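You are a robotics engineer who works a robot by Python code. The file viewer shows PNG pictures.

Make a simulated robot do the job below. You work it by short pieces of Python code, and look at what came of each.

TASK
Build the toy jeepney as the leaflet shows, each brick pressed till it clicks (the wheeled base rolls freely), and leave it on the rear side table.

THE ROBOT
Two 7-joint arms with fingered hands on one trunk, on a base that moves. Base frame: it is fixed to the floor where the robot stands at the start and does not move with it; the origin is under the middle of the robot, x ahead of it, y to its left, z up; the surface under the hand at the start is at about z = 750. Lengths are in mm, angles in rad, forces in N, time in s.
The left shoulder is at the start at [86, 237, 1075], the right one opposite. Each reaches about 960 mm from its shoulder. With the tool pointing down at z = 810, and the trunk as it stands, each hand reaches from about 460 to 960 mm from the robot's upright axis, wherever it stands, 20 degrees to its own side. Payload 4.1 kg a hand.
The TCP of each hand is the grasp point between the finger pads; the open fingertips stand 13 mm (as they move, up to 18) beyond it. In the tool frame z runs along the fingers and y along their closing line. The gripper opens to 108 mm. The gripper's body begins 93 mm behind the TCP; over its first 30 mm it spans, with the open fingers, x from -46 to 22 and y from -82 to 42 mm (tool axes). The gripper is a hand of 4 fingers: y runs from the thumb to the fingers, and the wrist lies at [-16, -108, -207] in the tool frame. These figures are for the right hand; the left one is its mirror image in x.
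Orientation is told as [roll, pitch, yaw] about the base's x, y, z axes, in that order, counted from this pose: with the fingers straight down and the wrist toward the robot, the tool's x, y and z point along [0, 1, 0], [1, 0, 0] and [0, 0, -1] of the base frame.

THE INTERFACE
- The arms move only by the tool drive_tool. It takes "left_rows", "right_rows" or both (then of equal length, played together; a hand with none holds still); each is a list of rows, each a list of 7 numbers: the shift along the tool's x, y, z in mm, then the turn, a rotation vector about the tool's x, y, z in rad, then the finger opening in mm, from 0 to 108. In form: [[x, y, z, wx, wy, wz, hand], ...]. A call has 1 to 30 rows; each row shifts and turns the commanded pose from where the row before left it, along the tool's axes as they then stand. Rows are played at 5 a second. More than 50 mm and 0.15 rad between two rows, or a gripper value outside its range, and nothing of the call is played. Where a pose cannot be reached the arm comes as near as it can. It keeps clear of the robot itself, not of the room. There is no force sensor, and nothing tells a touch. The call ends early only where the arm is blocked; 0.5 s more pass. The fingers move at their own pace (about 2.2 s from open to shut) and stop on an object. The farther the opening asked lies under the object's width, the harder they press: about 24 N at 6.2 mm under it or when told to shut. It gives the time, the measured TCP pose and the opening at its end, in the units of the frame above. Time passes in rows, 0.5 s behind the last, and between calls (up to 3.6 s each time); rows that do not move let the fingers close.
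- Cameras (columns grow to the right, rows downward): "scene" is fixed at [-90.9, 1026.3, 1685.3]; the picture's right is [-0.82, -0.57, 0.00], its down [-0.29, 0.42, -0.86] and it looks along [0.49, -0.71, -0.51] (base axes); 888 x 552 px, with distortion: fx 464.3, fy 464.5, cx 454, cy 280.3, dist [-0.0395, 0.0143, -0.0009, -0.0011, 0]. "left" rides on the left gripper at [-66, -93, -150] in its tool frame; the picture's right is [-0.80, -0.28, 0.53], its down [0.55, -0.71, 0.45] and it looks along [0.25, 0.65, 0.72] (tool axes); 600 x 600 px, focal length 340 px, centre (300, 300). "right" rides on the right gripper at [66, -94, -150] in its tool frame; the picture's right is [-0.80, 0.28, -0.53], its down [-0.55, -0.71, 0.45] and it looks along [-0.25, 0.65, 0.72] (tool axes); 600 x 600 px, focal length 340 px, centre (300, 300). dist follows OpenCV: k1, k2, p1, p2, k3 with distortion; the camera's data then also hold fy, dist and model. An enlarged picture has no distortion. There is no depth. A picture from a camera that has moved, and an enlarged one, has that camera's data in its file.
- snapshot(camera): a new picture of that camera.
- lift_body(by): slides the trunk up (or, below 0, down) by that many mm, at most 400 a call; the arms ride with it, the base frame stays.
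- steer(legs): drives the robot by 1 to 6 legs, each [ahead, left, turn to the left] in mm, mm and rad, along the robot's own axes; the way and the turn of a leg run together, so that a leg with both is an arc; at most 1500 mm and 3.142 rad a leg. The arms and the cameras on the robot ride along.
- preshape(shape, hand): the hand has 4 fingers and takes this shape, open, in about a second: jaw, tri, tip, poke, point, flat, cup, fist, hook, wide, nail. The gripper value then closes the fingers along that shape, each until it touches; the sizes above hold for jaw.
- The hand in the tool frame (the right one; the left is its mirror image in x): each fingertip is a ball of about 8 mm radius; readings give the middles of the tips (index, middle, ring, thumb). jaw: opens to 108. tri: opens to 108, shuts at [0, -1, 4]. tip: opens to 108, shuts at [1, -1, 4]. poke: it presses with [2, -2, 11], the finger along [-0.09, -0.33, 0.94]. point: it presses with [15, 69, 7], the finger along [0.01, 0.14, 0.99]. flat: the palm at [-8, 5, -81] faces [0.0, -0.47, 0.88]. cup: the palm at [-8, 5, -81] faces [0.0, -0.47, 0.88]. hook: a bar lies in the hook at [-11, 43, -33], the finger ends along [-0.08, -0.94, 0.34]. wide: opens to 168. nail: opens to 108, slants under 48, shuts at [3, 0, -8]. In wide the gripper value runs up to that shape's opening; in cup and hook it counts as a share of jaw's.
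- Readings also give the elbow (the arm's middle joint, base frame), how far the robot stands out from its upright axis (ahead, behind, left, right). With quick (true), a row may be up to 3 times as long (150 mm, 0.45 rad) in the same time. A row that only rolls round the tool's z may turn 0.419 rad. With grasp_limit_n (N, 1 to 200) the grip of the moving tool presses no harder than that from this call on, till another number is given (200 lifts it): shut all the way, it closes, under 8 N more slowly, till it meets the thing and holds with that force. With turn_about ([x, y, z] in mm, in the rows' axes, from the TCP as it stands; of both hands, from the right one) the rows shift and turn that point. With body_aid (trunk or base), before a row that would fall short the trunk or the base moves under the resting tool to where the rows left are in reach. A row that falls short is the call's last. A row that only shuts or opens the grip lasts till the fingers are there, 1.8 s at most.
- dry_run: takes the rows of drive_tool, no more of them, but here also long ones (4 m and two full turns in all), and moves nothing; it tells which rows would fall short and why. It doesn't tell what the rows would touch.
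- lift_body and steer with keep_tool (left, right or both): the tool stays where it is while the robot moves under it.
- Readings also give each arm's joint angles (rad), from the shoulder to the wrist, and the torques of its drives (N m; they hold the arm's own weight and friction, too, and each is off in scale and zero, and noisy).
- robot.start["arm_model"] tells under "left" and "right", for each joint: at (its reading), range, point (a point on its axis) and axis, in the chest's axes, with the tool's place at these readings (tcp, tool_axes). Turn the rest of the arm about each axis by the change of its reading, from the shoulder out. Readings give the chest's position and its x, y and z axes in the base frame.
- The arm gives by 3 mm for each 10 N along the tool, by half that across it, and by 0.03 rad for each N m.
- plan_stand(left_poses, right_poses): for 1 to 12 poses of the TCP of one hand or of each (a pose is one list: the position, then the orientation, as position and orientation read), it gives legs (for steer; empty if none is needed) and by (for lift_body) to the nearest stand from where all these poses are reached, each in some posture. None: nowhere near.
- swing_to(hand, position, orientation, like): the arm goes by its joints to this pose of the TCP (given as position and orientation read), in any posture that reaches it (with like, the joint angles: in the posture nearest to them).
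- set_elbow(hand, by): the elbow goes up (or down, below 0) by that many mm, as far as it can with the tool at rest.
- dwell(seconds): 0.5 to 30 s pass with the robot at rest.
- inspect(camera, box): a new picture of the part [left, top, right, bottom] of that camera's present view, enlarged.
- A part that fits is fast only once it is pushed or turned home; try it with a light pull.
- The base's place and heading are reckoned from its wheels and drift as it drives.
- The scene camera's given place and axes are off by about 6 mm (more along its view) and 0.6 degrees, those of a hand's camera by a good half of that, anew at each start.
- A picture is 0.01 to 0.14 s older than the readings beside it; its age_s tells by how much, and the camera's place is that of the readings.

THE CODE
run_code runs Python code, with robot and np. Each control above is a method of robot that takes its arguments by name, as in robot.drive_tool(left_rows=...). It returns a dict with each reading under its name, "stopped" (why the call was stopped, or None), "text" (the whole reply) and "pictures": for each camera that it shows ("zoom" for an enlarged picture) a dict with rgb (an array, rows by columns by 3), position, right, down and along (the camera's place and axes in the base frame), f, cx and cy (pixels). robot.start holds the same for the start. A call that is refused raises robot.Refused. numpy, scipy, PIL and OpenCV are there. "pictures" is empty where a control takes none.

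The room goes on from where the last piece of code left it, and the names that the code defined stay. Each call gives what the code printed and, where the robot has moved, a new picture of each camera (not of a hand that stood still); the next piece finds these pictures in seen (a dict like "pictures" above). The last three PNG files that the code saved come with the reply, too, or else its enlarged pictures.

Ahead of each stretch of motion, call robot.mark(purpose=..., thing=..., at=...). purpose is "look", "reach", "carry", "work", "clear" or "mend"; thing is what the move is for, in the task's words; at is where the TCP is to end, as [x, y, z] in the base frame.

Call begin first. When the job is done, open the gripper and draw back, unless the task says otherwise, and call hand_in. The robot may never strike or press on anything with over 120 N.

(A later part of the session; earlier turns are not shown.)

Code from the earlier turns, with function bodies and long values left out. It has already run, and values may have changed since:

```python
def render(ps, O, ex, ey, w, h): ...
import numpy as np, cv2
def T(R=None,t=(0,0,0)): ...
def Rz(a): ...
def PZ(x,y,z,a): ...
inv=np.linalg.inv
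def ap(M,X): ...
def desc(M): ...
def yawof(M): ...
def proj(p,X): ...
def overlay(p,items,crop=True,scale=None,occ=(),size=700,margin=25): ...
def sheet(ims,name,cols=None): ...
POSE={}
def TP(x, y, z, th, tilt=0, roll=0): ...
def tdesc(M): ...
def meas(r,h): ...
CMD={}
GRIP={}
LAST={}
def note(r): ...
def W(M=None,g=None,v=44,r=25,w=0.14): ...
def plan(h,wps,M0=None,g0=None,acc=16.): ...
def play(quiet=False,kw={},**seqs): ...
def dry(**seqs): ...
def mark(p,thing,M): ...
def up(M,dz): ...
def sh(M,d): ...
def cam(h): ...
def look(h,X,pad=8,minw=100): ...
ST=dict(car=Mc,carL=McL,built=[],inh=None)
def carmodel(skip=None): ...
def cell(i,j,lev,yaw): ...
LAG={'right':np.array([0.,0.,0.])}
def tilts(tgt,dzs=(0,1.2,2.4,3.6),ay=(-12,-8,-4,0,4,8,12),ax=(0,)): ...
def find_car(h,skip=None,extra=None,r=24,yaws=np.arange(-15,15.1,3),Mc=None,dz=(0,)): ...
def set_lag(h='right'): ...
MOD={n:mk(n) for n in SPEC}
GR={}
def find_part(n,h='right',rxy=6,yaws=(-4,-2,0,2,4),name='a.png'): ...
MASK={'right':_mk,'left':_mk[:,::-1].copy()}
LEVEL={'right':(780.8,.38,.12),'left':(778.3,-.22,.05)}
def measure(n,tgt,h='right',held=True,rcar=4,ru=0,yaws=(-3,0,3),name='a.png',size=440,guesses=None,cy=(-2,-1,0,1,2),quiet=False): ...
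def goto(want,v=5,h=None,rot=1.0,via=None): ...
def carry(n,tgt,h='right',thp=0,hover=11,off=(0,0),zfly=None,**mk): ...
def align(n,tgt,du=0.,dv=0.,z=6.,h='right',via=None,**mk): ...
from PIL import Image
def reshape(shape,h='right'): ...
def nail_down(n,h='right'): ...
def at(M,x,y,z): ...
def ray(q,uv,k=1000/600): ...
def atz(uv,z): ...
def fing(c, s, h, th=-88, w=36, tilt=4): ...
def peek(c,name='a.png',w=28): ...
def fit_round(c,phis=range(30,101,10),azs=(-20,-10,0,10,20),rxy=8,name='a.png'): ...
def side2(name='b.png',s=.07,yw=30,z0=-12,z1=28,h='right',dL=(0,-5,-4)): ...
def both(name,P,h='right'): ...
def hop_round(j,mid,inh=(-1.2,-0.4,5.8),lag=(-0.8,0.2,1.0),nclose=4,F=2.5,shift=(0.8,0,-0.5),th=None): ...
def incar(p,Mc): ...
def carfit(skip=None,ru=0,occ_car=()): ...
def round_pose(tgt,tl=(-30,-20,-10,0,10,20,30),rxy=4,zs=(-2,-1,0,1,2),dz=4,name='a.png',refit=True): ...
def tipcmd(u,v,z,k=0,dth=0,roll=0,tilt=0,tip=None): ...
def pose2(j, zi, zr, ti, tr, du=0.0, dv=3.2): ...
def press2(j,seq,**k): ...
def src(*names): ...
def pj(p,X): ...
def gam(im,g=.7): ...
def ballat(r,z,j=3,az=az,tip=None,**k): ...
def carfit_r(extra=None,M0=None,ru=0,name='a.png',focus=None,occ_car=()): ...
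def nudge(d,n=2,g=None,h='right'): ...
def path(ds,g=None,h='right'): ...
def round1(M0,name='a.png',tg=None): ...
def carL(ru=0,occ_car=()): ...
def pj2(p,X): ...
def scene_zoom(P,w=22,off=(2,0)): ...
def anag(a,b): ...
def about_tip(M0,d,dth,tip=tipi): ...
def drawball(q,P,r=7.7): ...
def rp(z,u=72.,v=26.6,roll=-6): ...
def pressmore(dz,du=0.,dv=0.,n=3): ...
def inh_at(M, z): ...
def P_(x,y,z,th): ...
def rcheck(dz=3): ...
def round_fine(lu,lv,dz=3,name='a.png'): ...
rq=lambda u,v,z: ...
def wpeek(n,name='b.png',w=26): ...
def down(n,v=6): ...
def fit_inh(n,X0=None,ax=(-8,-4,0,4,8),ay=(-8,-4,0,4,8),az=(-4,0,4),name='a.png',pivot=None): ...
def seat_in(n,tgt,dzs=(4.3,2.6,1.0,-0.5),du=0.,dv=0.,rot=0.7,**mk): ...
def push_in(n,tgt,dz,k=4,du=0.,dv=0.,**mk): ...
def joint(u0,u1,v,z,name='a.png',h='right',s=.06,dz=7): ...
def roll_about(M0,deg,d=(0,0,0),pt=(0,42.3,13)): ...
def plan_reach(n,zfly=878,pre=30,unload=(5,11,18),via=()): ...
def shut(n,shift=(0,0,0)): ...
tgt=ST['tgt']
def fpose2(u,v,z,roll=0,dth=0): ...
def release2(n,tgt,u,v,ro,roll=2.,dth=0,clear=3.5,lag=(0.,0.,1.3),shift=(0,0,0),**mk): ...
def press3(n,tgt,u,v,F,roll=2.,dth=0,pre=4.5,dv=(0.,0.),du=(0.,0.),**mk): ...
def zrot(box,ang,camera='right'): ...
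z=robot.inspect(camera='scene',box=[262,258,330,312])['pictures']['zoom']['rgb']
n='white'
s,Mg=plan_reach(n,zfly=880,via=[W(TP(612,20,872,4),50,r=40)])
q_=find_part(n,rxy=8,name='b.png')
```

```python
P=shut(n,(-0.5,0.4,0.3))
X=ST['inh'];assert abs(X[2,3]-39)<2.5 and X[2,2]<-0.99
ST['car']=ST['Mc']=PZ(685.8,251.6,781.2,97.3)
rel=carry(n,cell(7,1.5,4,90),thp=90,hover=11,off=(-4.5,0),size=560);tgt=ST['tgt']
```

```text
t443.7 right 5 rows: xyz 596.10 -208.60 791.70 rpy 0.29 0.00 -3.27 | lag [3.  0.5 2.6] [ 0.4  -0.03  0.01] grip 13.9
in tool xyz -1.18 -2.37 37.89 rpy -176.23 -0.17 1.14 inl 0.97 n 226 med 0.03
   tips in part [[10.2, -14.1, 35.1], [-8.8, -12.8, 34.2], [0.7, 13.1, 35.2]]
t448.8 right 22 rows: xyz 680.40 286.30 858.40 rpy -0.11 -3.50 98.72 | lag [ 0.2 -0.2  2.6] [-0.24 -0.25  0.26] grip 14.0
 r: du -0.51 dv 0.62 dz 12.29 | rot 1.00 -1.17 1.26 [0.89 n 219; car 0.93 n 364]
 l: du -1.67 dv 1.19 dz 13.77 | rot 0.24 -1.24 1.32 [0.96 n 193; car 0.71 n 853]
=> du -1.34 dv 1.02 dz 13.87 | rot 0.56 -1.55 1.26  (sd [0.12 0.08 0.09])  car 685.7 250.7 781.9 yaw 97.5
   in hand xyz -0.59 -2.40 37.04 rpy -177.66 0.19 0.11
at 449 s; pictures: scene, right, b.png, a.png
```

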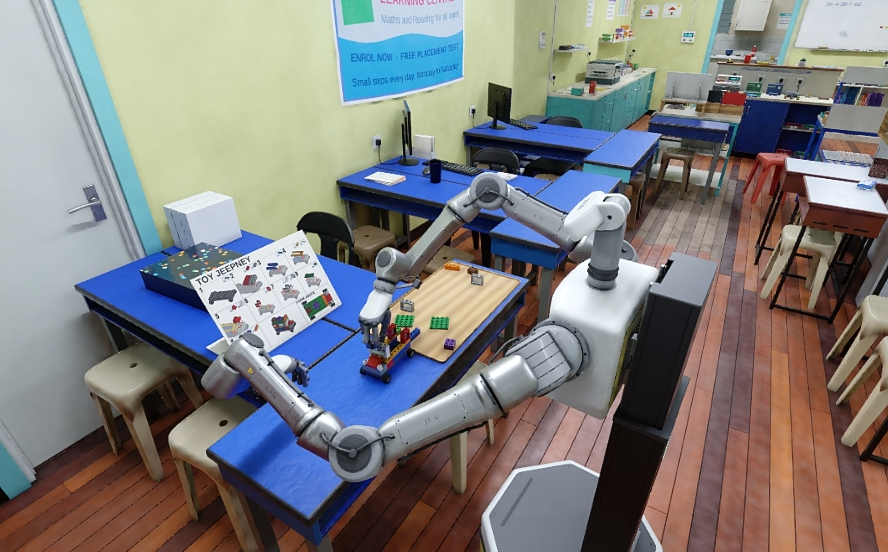

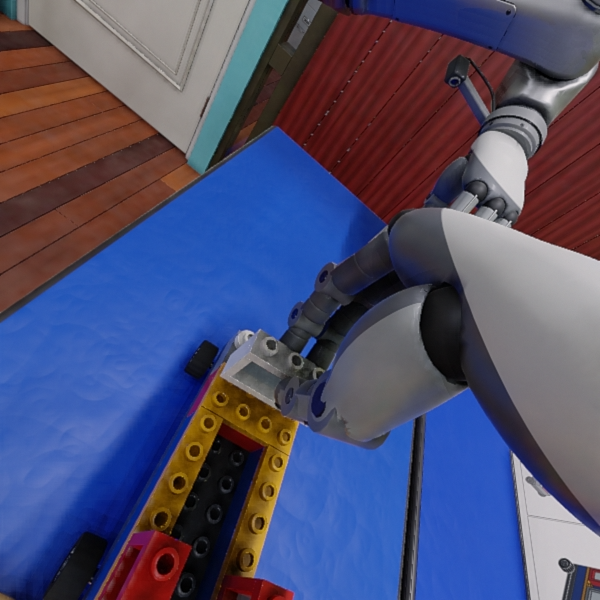

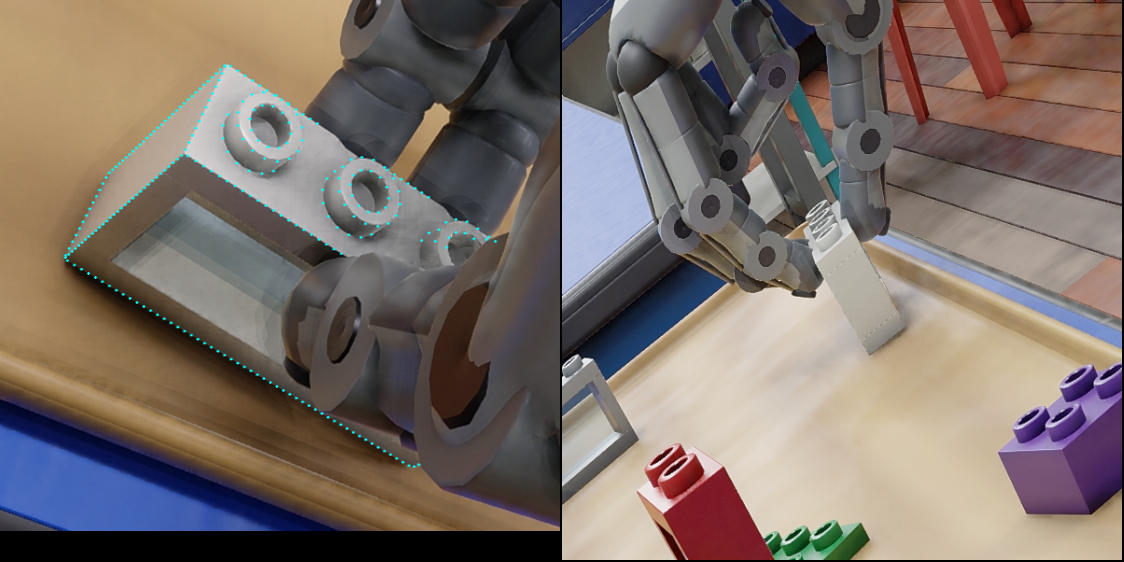

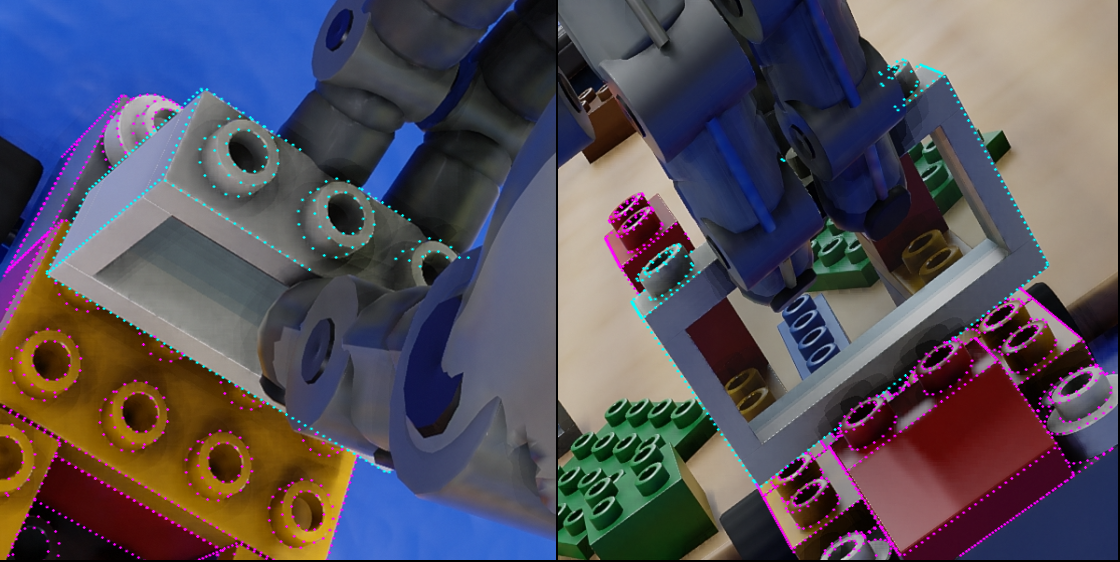

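```python
ok=align(n,tgt,du=-0.8,z=6.2,size=560,via=sh(tgt,(-1.4,0,11)));print(ok)
```

```text
t450.6 right 3 rows: xyz 682.00 288.60 850.10 rpy -0.57 -2.29 97.52 | lag [1.3 0.5 2. ] [ 0.08 -0.12  0.3 ] grip 14.1
 r: du -1.45 dv -0.56 dz 5.84 | rot 0.22 -0.51 -0.58 [0.93 n 227; car 0.93 n 340]
 l: du -1.84 dv -0.30 dz 6.31 | rot -0.42 0.03 -0.61 [0.94 n 171; car 0.71 n 824]
=> du -1.69 dv -0.42 dz 6.29 | rot -0.12 -0.59 -0.65  (sd [0.11 0.09 0.1 ])  car 686.8 250.1 781.9 yaw 97.3
   in hand xyz -0.90 -2.46 37.02 rpy -177.91 -0.03 0.77
False
at 451 s; pictures: scene, right, a.png
```

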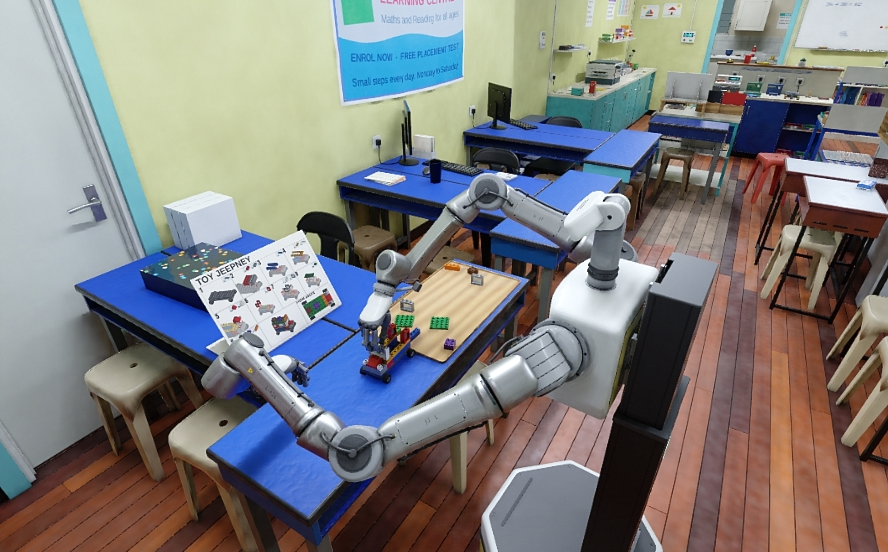

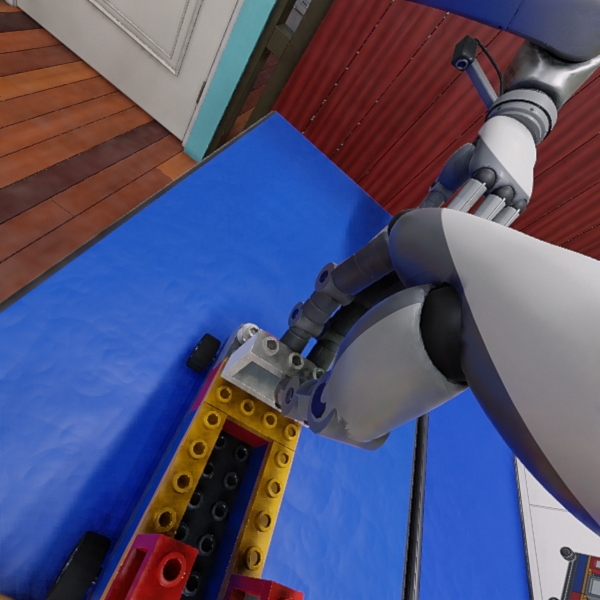

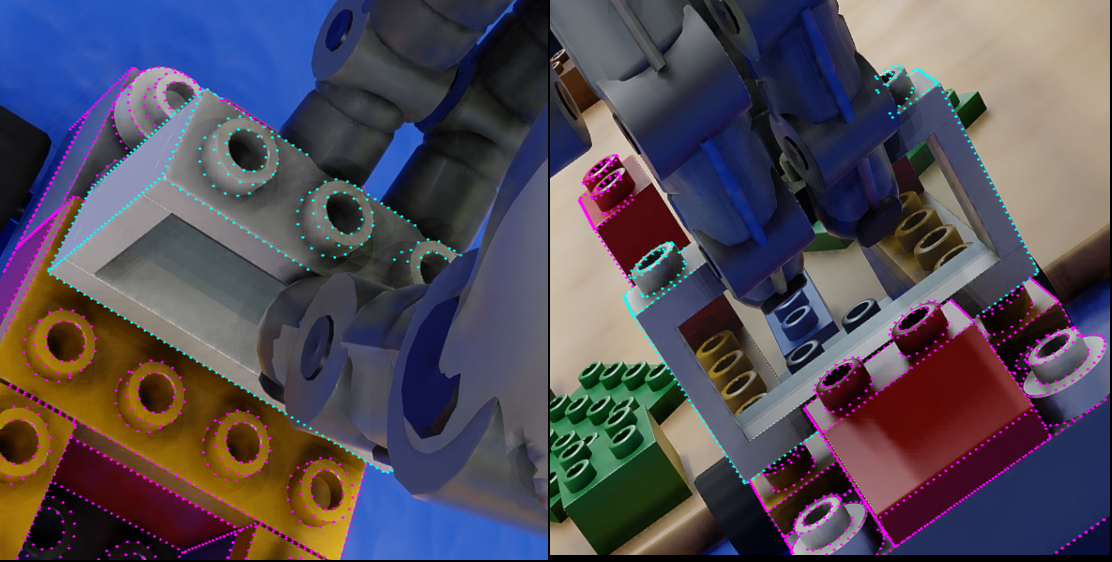

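```python
goto(sh(tgt,(0.0,0,4.8)),v=3,rot=0.7);rel=measure(n,tgt,size=560);set_lag()
```

```text
t451.3 right 1 rows: xyz 678.90 290.30 848.80 rpy -0.23 -1.66 98.03 | lag [-1.2  0.3  2.2] [-0.17  0.1   0.38] grip 14.1
 r: du 0.33 dv 1.01 dz 4.16 | rot 0.27 0.19 -0.22 [0.91 n 229; car 0.95 n 345]
 l: du -0.44 dv 1.35 dz 4.24 | rot -0.10 0.82 -0.25 [0.96 n 169; car 0.71 n 879]
=> du 0.19 dv 1.18 dz 4.40 | rot 0.11 0.21 -0.16  (sd [0.11 0.08 0.1 ])  car 685.9 250.4 781.8 yaw 97.3
   in hand xyz -0.91 -2.49 37.01 rpy -177.85 -0.11 0.80
at 451 s; pictures: scene, a.png
```

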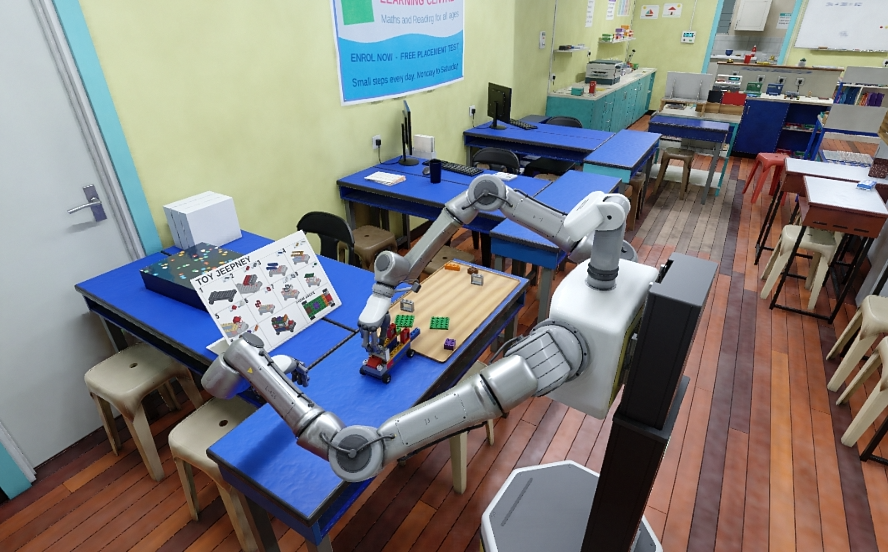

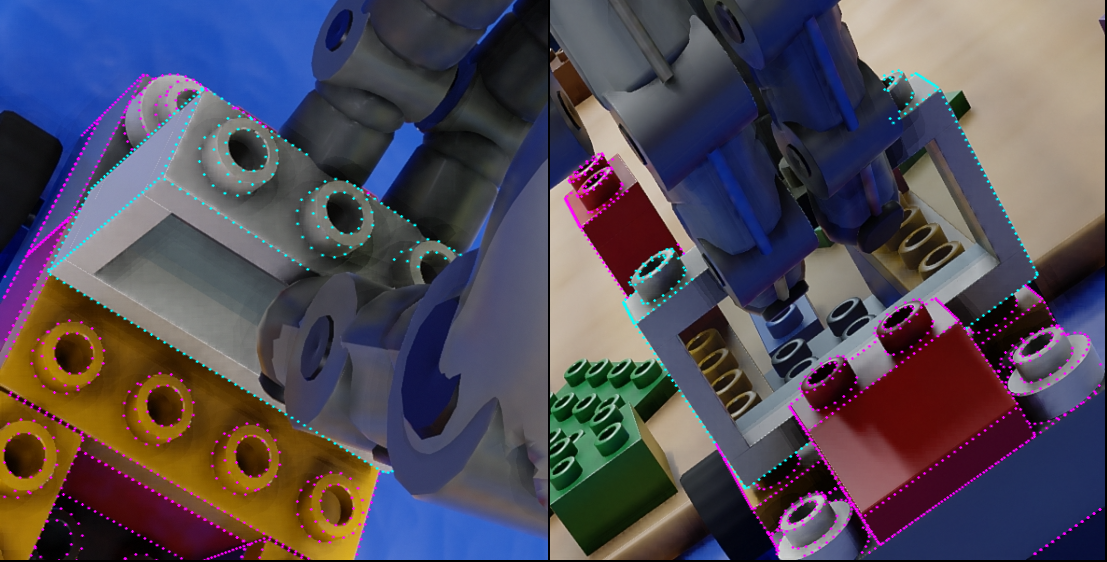

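```python
rel=seat_in(n,tgt,dzs=(4.6,3.6,2.4,1.0,-0.3),du=0.0,dv=0.35,rot=0.5)
```

```text
t452.9 right 5 rows: xyz 680.20 289.20 847.00 rpy -0.34 -1.78 98.03 | lag [-0.8 -0.6  5.1] [-0.15  0.04  0.29] grip 14.7
   force [-2.   1.6  6.3]
 r: du 0.15 dv -0.13 dz 3.02 | rot 0.49 0.76 -0.01 [0.93 n 231; car 0.94 n 337]
 l: du -0.33 dv 0.05 dz 3.07 | rot -0.13 1.35 -0.07 [0.95 n 169; car 0.70 n 806]
=> du 0.07 dv -0.06 dz 3.16 | rot 0.16 0.78 -0.08  (sd [0.11 0.08 0.1 ])  car 688.1 251.4 780.6 yaw 97.5
   in hand xyz -0.78 -2.71 36.30 rpy -177.24 0.03 0.73
at 453 s; pictures: scene, a.png
```

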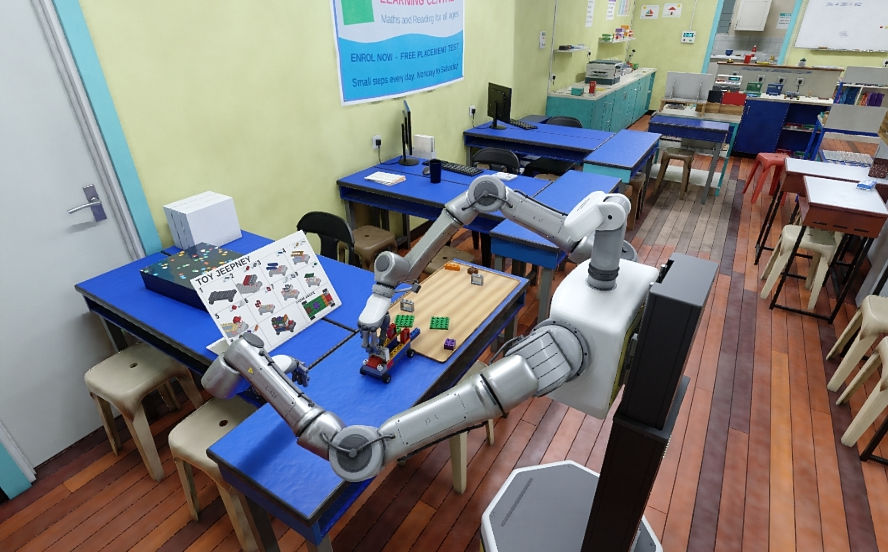

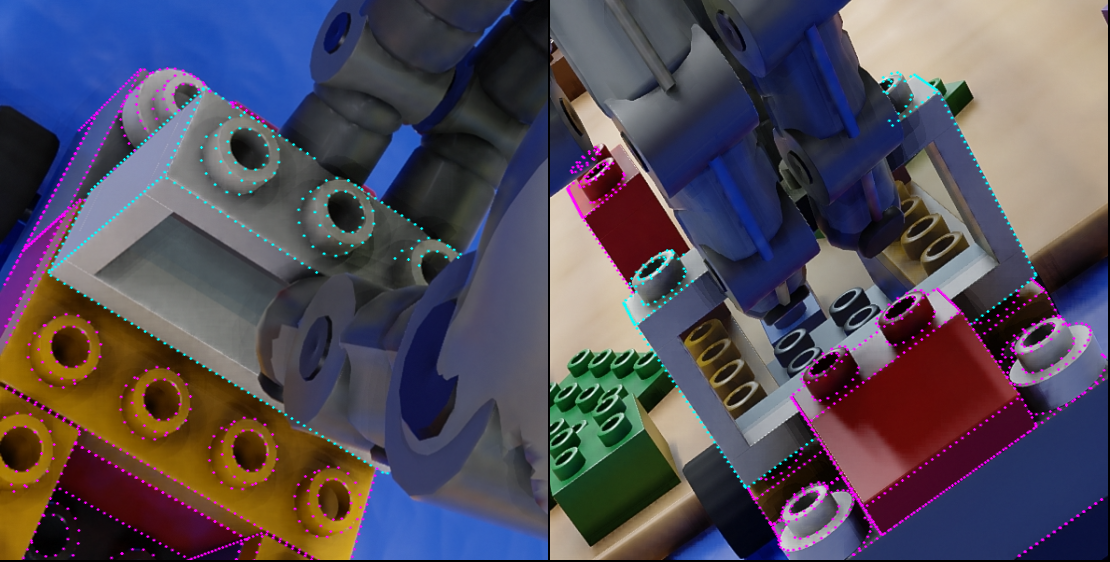

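```python
rel=release2(n,tgt,37.6,0,27,roll=1.5,dth=90,lag=(-0.3,0,2.0))
```

```text
t455.5 right 10 rows: xyz 688.20 245.10 869.10 rpy 1.66 0.06 97.92 | lag [-0.9 -1.6  2.1] [-0.08  0.15  0.45] grip 57.4
 r: du 0.18 dv -0.11 dz 3.07 | rot 0.31 1.34 -0.12 [0.96 n 279; car 0.88 n 393]
 l: du -0.65 dv -0.02 dz 2.91 | rot -0.27 1.69 0.23 [0.95 n 261; car 0.69 n 870]
=> du 0.12 dv -0.07 dz 3.13 | rot 0.09 1.38 -0.17  (sd [0.11 0.08 0.08])  car 688.4 249.1 781.7 yaw 97.4
   tips [[35.8, 7.9, 84.4], [35.1, -10.4, 83.1], [-39.6, -5.8, 83.6]]
at 456 s; pictures: scene, right, a.png
```

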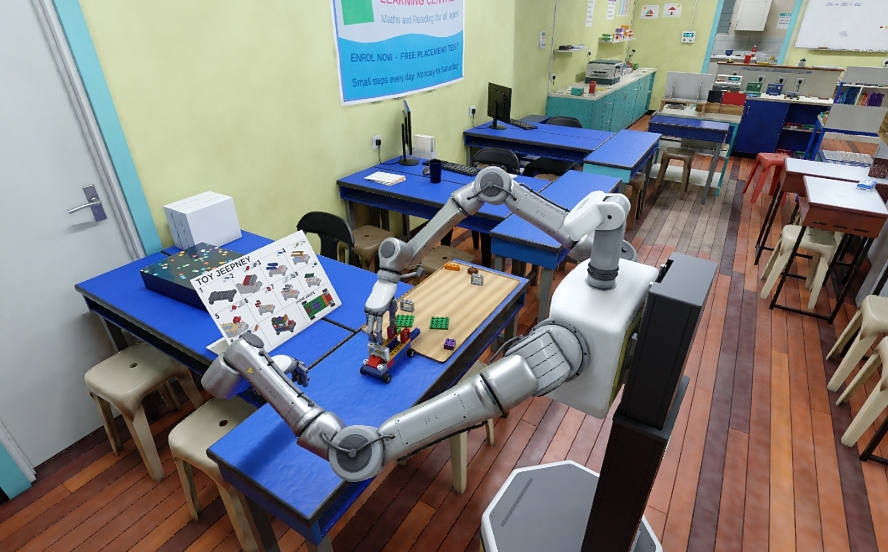

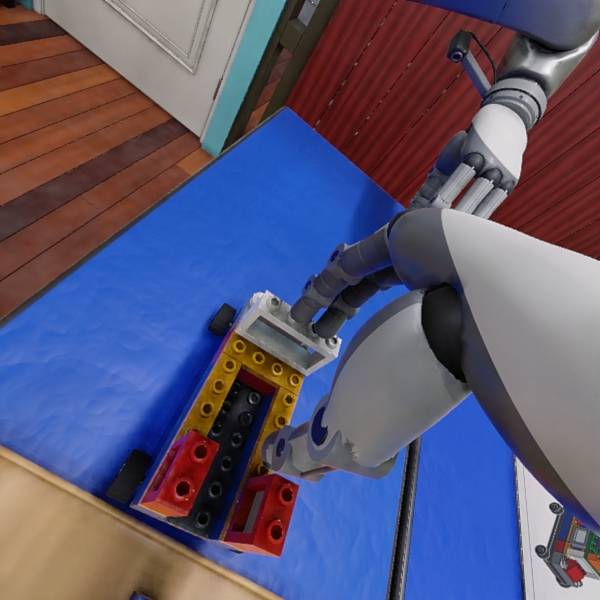

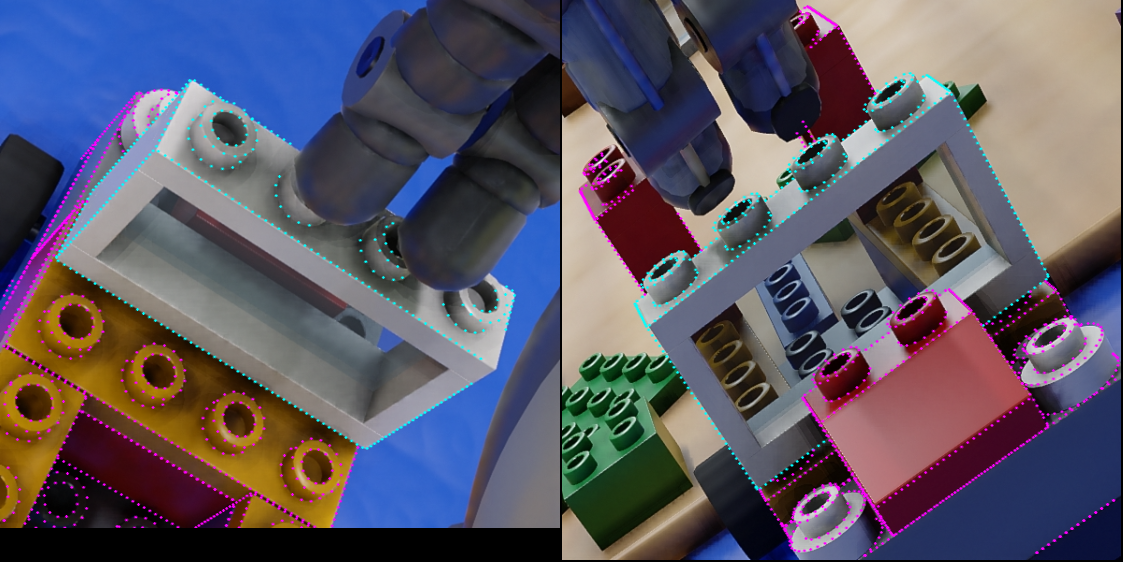

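```python
rel=press3(n,tgt,37.5,0.6,30,roll=1.5,dth=90)
def joint2(v0,v1,u,z,h='right',s=.08,dz=7):
    Mc=ST['car' if h=='right' else 'carL'];X=np.array([[u,a,c] for a in(v0,v1) for c in(z-dz,z+dz)])
    q=look(h,ap(Mc,X),1,minw=30);R_=Mc[:3,:3]
    return gam(render([q],ap(Mc,[u,v1,z+dz]),-R_[:,1]*s,-R_[:,2]*s,int((v1-v0)/s),int(2*dz/s)),.55)
Image.fromarray(np.vstack([joint2(-38,38,32.2,25.6),joint2(-38,38,47.8,25.6,'left')])).save('b.png')
```

```text
t457.5 right 7 rows: xyz 687.30 243.60 848.90 rpy 1.66 0.06 97.92 | lag [-0.1  0.2  2.4] [-0.08  0.15  0.49] grip 69.1
   force [ 2.1  1.6 -2. ]
 r: du -1.00 dv -0.43 dz 0.82 | rot -8.16 -2.55 0.18 [0.45 n 232; car 0.28 n 418]
 l: du -0.96 dv -0.48 dz 0.12 | rot -8.28 -1.38 1.37 [0.23 n 200; car 0.26 n 959]
=> du -1.00 dv -0.43 dz 0.82 | rot -8.16 -2.55 0.18  (sd [1.14 0.27 1.66])  car 687.7 240.1 782.0 yaw 97.4
   tips [[47.5, 10.8, 63.6], [47.4, -8.6, 64.1], [-37.3, -5.4, 64.7]]
at 457 s; pictures: scene, right, a.png, b.png
```

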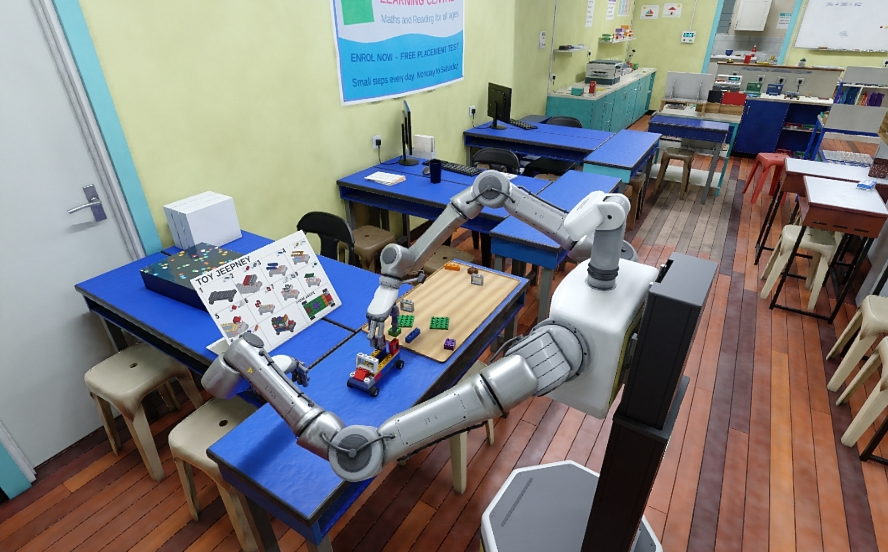

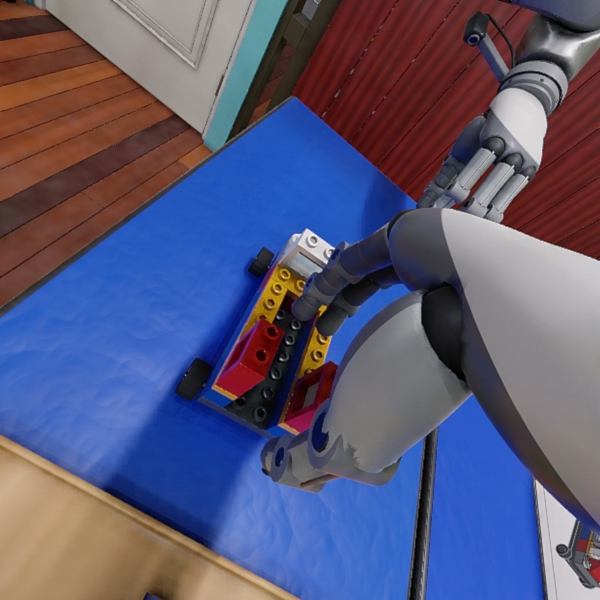

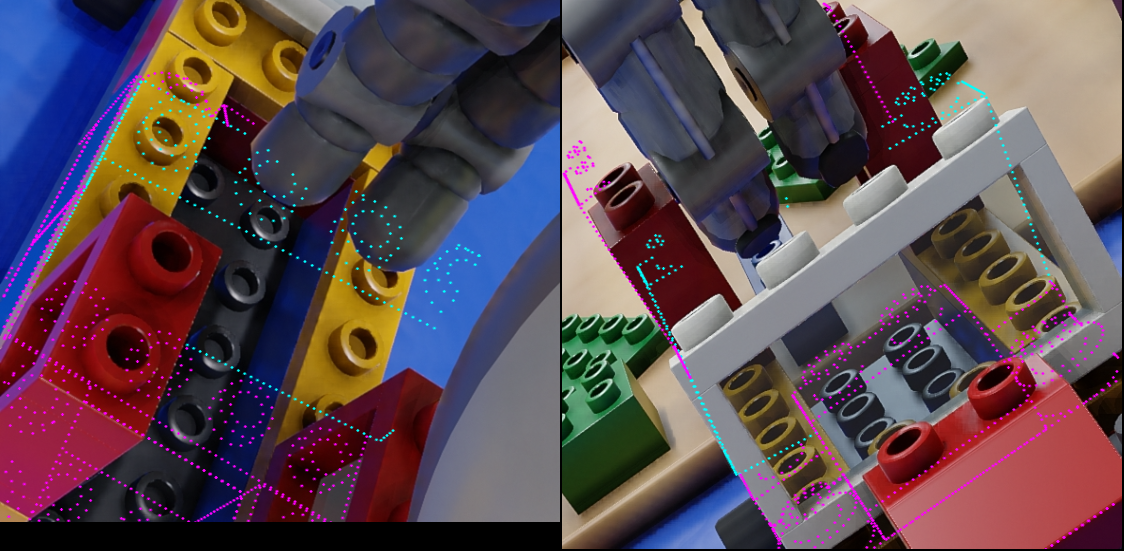

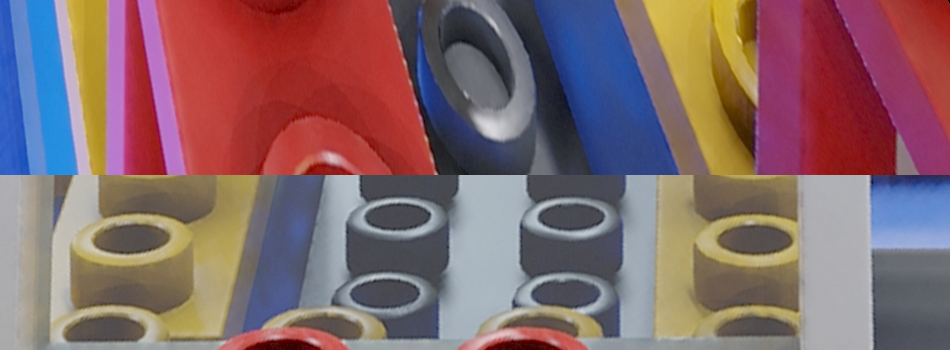

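```python
C1=PZ(687,250.5,781.2,97.4)@T(t=(55,0,0));C1L=PZ(685.5,248,779,97.1)@T(t=(55,0,0))
p_=find_car('right',Mc=C1,r=18,yaws=(-3,0,3),extra=(MOD['white'],tgt));p2_=find_car('left',Mc=C1L,r=18,yaws=(-3,0,3),extra=(MOD['white'],tgt))
gs=tilts(tgt,(0,1,2,3),np.arange(-16,9,2),(-3,0,3))
rel=measure(n,tgt,held=False,guesses=gs,size=560)
Image.fromarray(scene_zoom(ap(ST['car'],(10,0,30)),w=34)).save('b.png')
```

```text
right [np.float64(0.61), np.float64(0.54), np.float64(0.54)] xyz 678.27 310.93 781.75 rpy -0.31 0.38 97.36 inl 0.70 n 2250 med 0.18
left [np.float64(0.53), np.float64(0.44), np.float64(0.41)] xyz 678.15 307.09 781.10 rpy -0.16 0.03 97.11 inl 0.54 n 1323 med 0.18
 r: du 0.54 dv -0.20 dz 2.47 | rot -0.24 -15.43 0.28 [0.95 n 177; car 0.82 n 414]
 l: du 0.03 dv 0.07 dz 2.61 | rot -0.42 -14.31 -0.78 [0.92 n 258; car 0.66 n 934]
=> du 0.33 dv -0.13 dz 2.61 | rot -0.44 -15.21 0.34  (sd [0.21 0.08 0.1 ])  car 678.4 311.4 781.4 yaw 97.4
   tips [[-24.9, 11.4, 64.0], [-25.1, -8.1, 64.6], [-109.7, -4.8, 64.5]]
at 457 s; pictures: a.png, b.png
```

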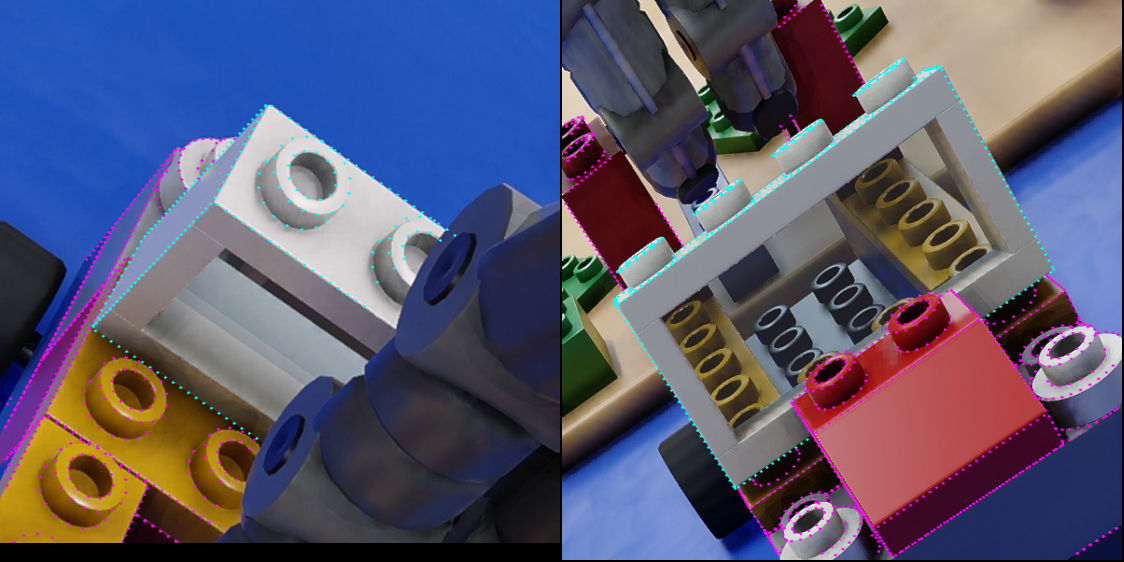

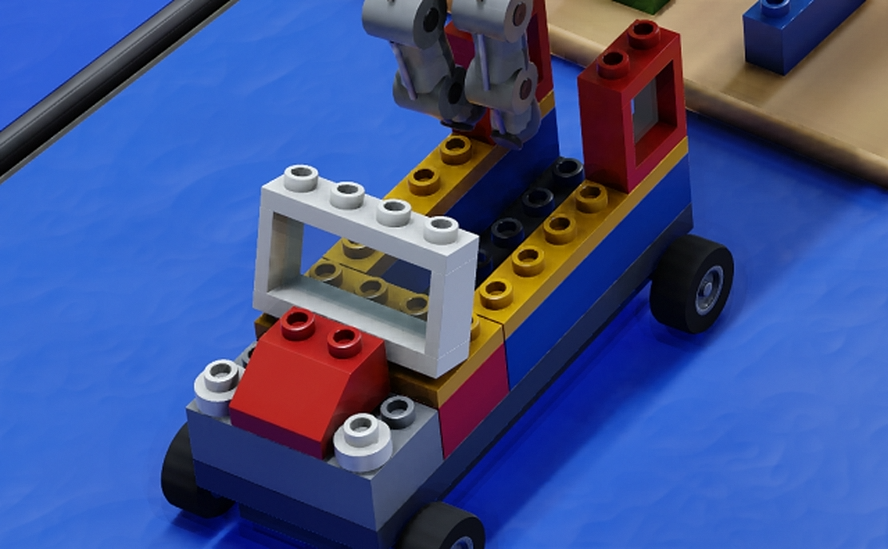

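```python
print(desc(ST['carL']),tdesc(CMD['left']),LAST['left_joint angles'],LAST['left_elbow'] if 'left_elbow' in LAST else [k for k in LAST if 'elbow' in k])
def nose_pose(u=68,v=0,z=15,p=30,w=64,Mc=None):
    Mc=ST['carL'] if Mc is None else Mc;Mf=PZ(*Mc[:3,3],yawof(Mc));p=np.radians(p)
    ti=np.array([0.,w/2+7,3.5]);tt=np.array([0.073*w-0.6,-w/2-8,2.8])
    zt=np.array([-np.cos(p),0,-np.sin(p)]);y0=np.array([0,-1.,0]);R_=np.c_[np.cross(y0,zt),y0,zt]
    d=ti-tt;a=np.arctan2(d[0],d[1]);R_=R_@Rz(np.degrees(a))
    M=T(R_,np.array([u,v,z])-R_@(ti+tt)/2);return Mf@M
ST['carL']=PZ(ST['carL'][0,3],ST['carL'][1,3],ST['carL'][2,3],yawof(ST['carL']))
for p in(25,30,40):
    Mn=nose_pose(p=p);Mp=nose_pose(u=108,z=32,p=p)
    print(p,tdesc(Mn),np.round(ap(inv(ST['carL'])@Mn,[[0,39,3.5],[4.1,-40,2.8],[16,-108,-207],[-66,-93,-150]]),1).tolist())
    s=plan('left',[W(Mp,78,r=10),W(Mn,78,v=12)]);print(len(s),dry(left=s)[:700])
```

```text
xyz 678.26 307.22 781.06 rpy -0.22 -0.08 97.18 xyz 745.00 535.00 835.00 rpy 0.00 -15.00 -80.00 [0.719, 0.967, -0.129, 1.26, 1.845, -1.663, -1.136] [391.4, 634.8, 946.2]
25 xyz 670.10 376.75 799.21 rpy -64.97 2.67 8.43 [[67.7, -39.6, 14.9], [68.3, 39.6, 15.1], [262.0, 108.1, 96.2], [176.1, 88.9, 145.6]]
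18 every row is in reach
left fingertips at the last pose, as now bent (base frame): [[696.0, 374.0, 805.0], [695.0, 381.0, 788.0], [693.0, 392.0, 775.0], [640.0, 371.0, 799.0]]
30 xyz 670.14 376.47 799.38 rpy -59.97 2.56 8.66 [[67.7, -39.6, 14.8], [68.3, 39.6, 15.2], [254.2, 108.1, 112.8], [164.3, 88.9, 154.5]]
18 every row is in reach
left fingertips at the last pose, as now bent (base frame): [[696.0, 373.0, 804.0], [695.0, 382.0, 789.0], [693.0, 394.0, 776.0], [640.0, 370.0, 799.0]]
40 xyz 670.21 375.87 799.63 rpy -49.96 2.26 9.08 [[67.7, -39.6, 14.8], [68.3, 39.6, 15.2], [234.4, 108.1, 143.6], [138.6, 88.9, 169.1]]
17 every row is in reach
left fingertips at the last pose, as now bent (base frame): [[696.0, 372.0, 804.0], [694.0, 383.0, 790.0], [692.0, 397.0, 779.0], [640.0, 370.0, 799.0]]
at 457 s; pictures: scene
```

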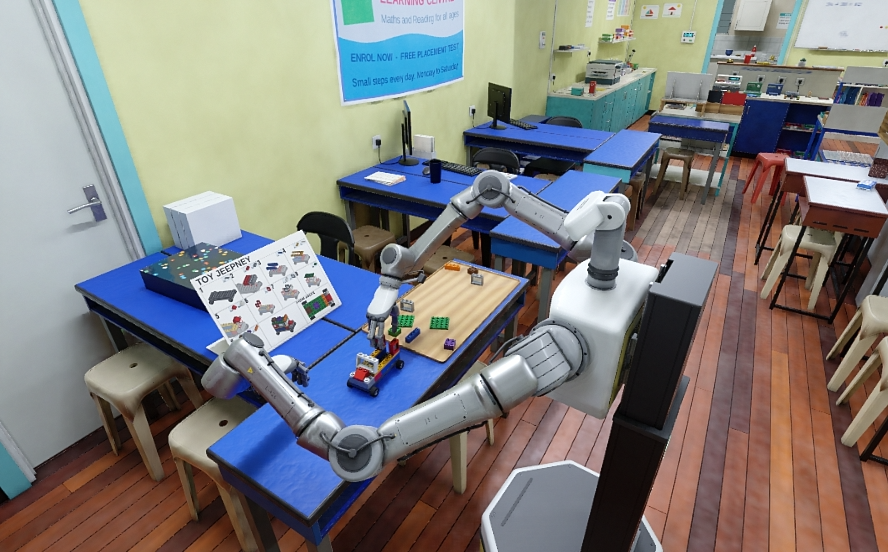

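```python
Mp=nose_pose(u=106,z=34,p=30);mark('mend','wheeled base',nose_pose())
reshape('tip','left')
sl=plan('left',[W(Mp,80)])
LAG['right']=np.array([-0.5,-0.5,2.0]);M0=CMD['right'];A=fpose2(26.5,0.5,86,1.5,90)
sr=plan('right',[W(up(M0,A[2,3]+4-M0[2,3]),70,v=12,r=5),W(A,70,v=14)])
k=max(len(sl),len(sr));sl+= [sl[-1]]*(k-len(sl));sr=[(M0,70)]*(k-len(sr))+sr;print(k)
d=dry(left=sl,right=sr);assert d.startswith('every'),d
play(left=sl,right=sr);print(LAST['left_fingertips'],LAST['left_joint angles'],LAST['left_elbow'])
print({k:(v.shape,float((v>0).mean())) for k,v in MASK.items()});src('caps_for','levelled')
```

```text
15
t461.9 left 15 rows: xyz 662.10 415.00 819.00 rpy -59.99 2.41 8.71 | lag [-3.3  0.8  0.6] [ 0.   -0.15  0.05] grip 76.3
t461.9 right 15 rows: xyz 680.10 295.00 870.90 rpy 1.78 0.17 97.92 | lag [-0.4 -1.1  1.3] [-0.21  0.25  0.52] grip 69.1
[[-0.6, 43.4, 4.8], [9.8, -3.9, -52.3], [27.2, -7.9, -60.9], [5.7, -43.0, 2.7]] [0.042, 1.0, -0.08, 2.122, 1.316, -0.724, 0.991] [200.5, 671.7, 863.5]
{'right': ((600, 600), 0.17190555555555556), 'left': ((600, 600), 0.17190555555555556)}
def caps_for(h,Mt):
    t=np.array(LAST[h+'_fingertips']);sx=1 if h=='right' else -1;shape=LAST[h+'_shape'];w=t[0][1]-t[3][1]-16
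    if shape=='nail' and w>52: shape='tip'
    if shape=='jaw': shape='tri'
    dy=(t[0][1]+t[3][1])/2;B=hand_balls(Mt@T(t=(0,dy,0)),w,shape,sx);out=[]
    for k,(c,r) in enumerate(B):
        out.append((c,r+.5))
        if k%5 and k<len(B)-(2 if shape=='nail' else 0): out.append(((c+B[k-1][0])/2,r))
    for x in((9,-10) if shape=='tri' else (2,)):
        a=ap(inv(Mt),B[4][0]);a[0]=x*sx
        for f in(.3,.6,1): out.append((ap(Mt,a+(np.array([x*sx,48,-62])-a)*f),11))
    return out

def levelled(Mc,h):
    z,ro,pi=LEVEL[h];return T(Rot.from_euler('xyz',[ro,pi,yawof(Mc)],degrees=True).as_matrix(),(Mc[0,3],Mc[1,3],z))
at 462 s; pictures: scene, right, left
```

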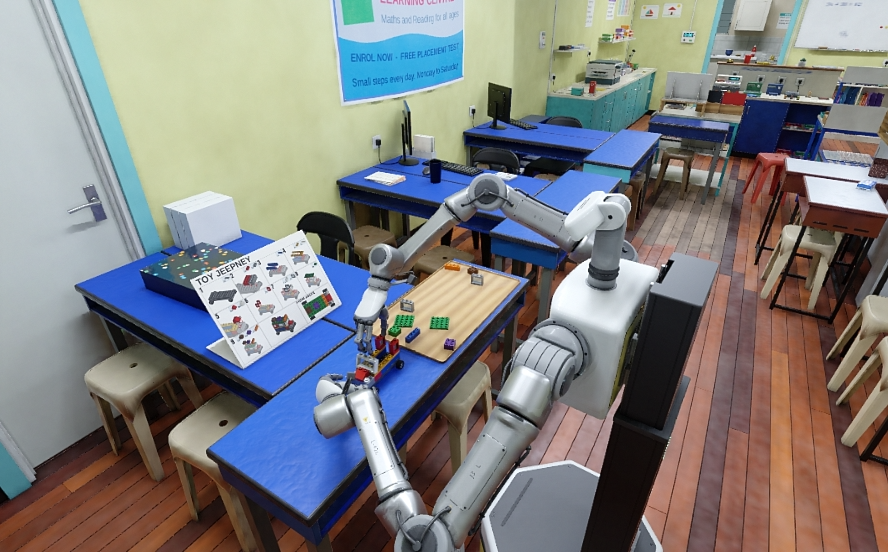

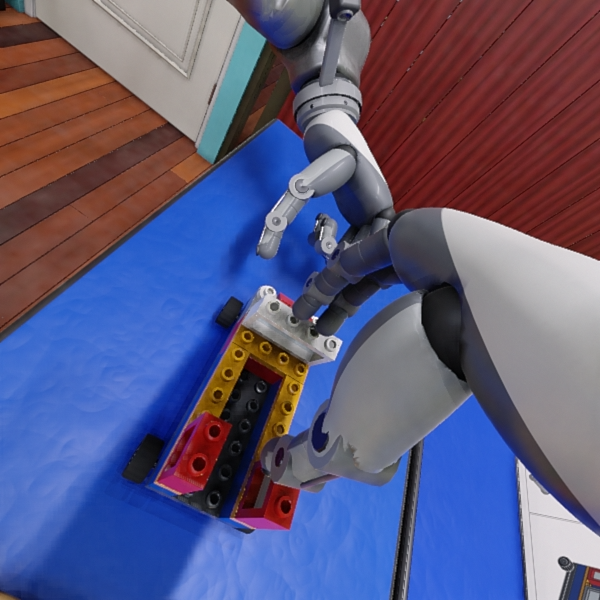

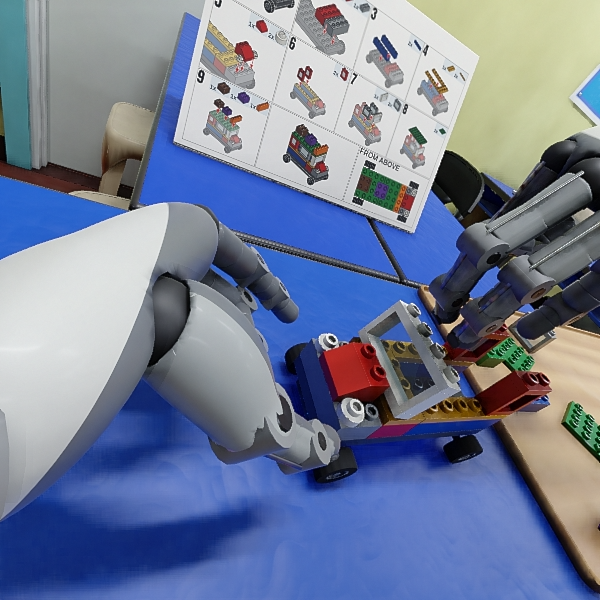

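```python
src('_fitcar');print(LEVEL)
relW=ST['rel'].copy()
p2_=find_car('left',Mc=PZ(678,309,780,97.3),r=9,yaws=(-2,0,2),extra=(MOD['white'],relW),dz=(-4,-2,0,2,4))
cm=carmodel();cm.join(MOD['white'],relW);sheet([overlay(p2_,[(cm,ST['carL'])],size=700)],'a.png')
print(np.round(ap(inv(ST['carL'])@cam('left')['tool'],LAST['left_fingertips']),1).tolist())
```

```text
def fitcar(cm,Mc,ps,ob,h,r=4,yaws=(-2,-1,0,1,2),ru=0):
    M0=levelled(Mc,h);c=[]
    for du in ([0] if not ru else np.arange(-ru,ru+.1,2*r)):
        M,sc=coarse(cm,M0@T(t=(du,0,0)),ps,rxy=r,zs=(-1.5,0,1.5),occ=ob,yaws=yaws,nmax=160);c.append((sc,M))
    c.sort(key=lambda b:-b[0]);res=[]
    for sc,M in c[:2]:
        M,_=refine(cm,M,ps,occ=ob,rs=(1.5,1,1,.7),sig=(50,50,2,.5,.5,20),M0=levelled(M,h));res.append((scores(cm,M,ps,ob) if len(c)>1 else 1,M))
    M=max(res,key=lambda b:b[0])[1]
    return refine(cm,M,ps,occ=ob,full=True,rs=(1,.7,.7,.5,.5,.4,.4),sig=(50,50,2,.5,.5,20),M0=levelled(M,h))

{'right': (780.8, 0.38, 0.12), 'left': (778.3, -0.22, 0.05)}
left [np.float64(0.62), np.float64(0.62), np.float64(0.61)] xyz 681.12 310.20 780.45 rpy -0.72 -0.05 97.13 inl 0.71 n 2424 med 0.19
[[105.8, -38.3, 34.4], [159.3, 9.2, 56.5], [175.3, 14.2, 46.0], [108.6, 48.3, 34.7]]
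at 462 s; pictures: a.png
```

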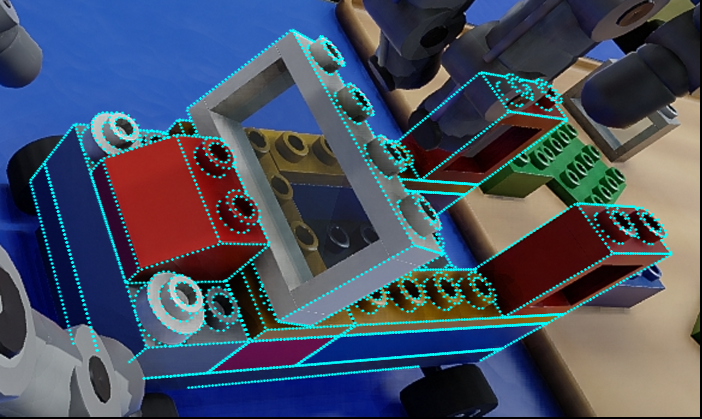

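```python
LEVEL['left']=(780.4,-0.7,-0.05)
c=cam('left');Tt=c['tool'];tips=np.array(LAST['left_fingertips'])[[0,3]]
q=look('left',ap(Tt,np.array([[a,b,c_] for a in(-12,14) for b in(-62,60) for c_ in(-12,16)])),2)
im=gam(q['rgb']).copy()
for t,col in[(tips[0],(255,0,0)),(tips[1],(255,0,0)),(tips[0]+(0,4.5,0),(0,255,0)),(tips[1]-(0,4.5,0),(0,255,0))]:
    P=ap(Tt,t);uv=proj(q,[P])[0];cv2.circle(im,(int(uv[0]),int(uv[1])),int(8*q['f']/((P-q['position'])@q['along'])),col,1)
Image.fromarray(im).save('a.png');print(GRIP,[round(g) for _,g in sl],LAST['left_gripper_width'])
```

```text
{'left': np.float64(80.0), 'right': np.float64(70.0)} [107, 106, 103, 101, 99, 97, 95, 92, 90, 88, 86, 84, 82, 81, 80] 76.3
at 462 s; pictures: a.png
```

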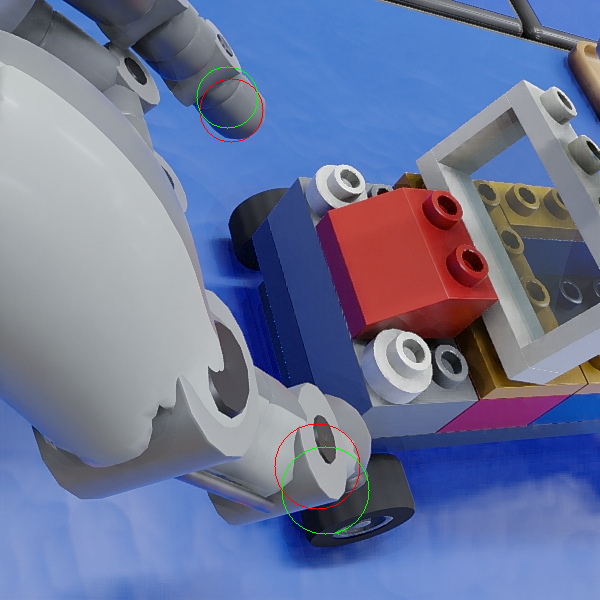

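```python
r=note(robot.dwell(seconds=0.5));print(LAST['left_gripper_width'],LAST['left_fingertips'],tdesc(meas(LAST,'left')))
c=cam('left');Tt=c['tool'];tips=np.array(LAST['left_fingertips'])[[0,3]]
def tipov(h,name,X=None,k=(0,3)):
    Tt=cam(h)['tool'];tips=np.array(LAST[h+'_fingertips'])[list(k)]
    q=look(h,ap(Tt,np.array([[a,b,c_] for a in(-12,14) for b in(tips[:,1].min()-16,tips[:,1].max()+16) for c_ in(-12,16)])),2);im=gam(q['rgb']).copy()
    for t in tips:
        P=ap(Tt,t);uv=proj(q,[P])[0];cv2.circle(im,(int(uv[0]),int(uv[1])),int(8*q['f']/((P-q['position'])@q['along'])),(255,0,0),1)
    return im
sheet([tipov('left',None),tipov('right',None,k=(0,1,3))],'a.png')
```

```text
77.3 [[0.5, 47.1, 4.3], [10.1, -3.5, -51.4], [26.7, -8.0, -60.2], [5.0, -48.7, 1.5]] xyz 662.20 415.40 818.90 rpy -59.99 2.41 8.71
at 462 s; pictures: scene, a.png
```

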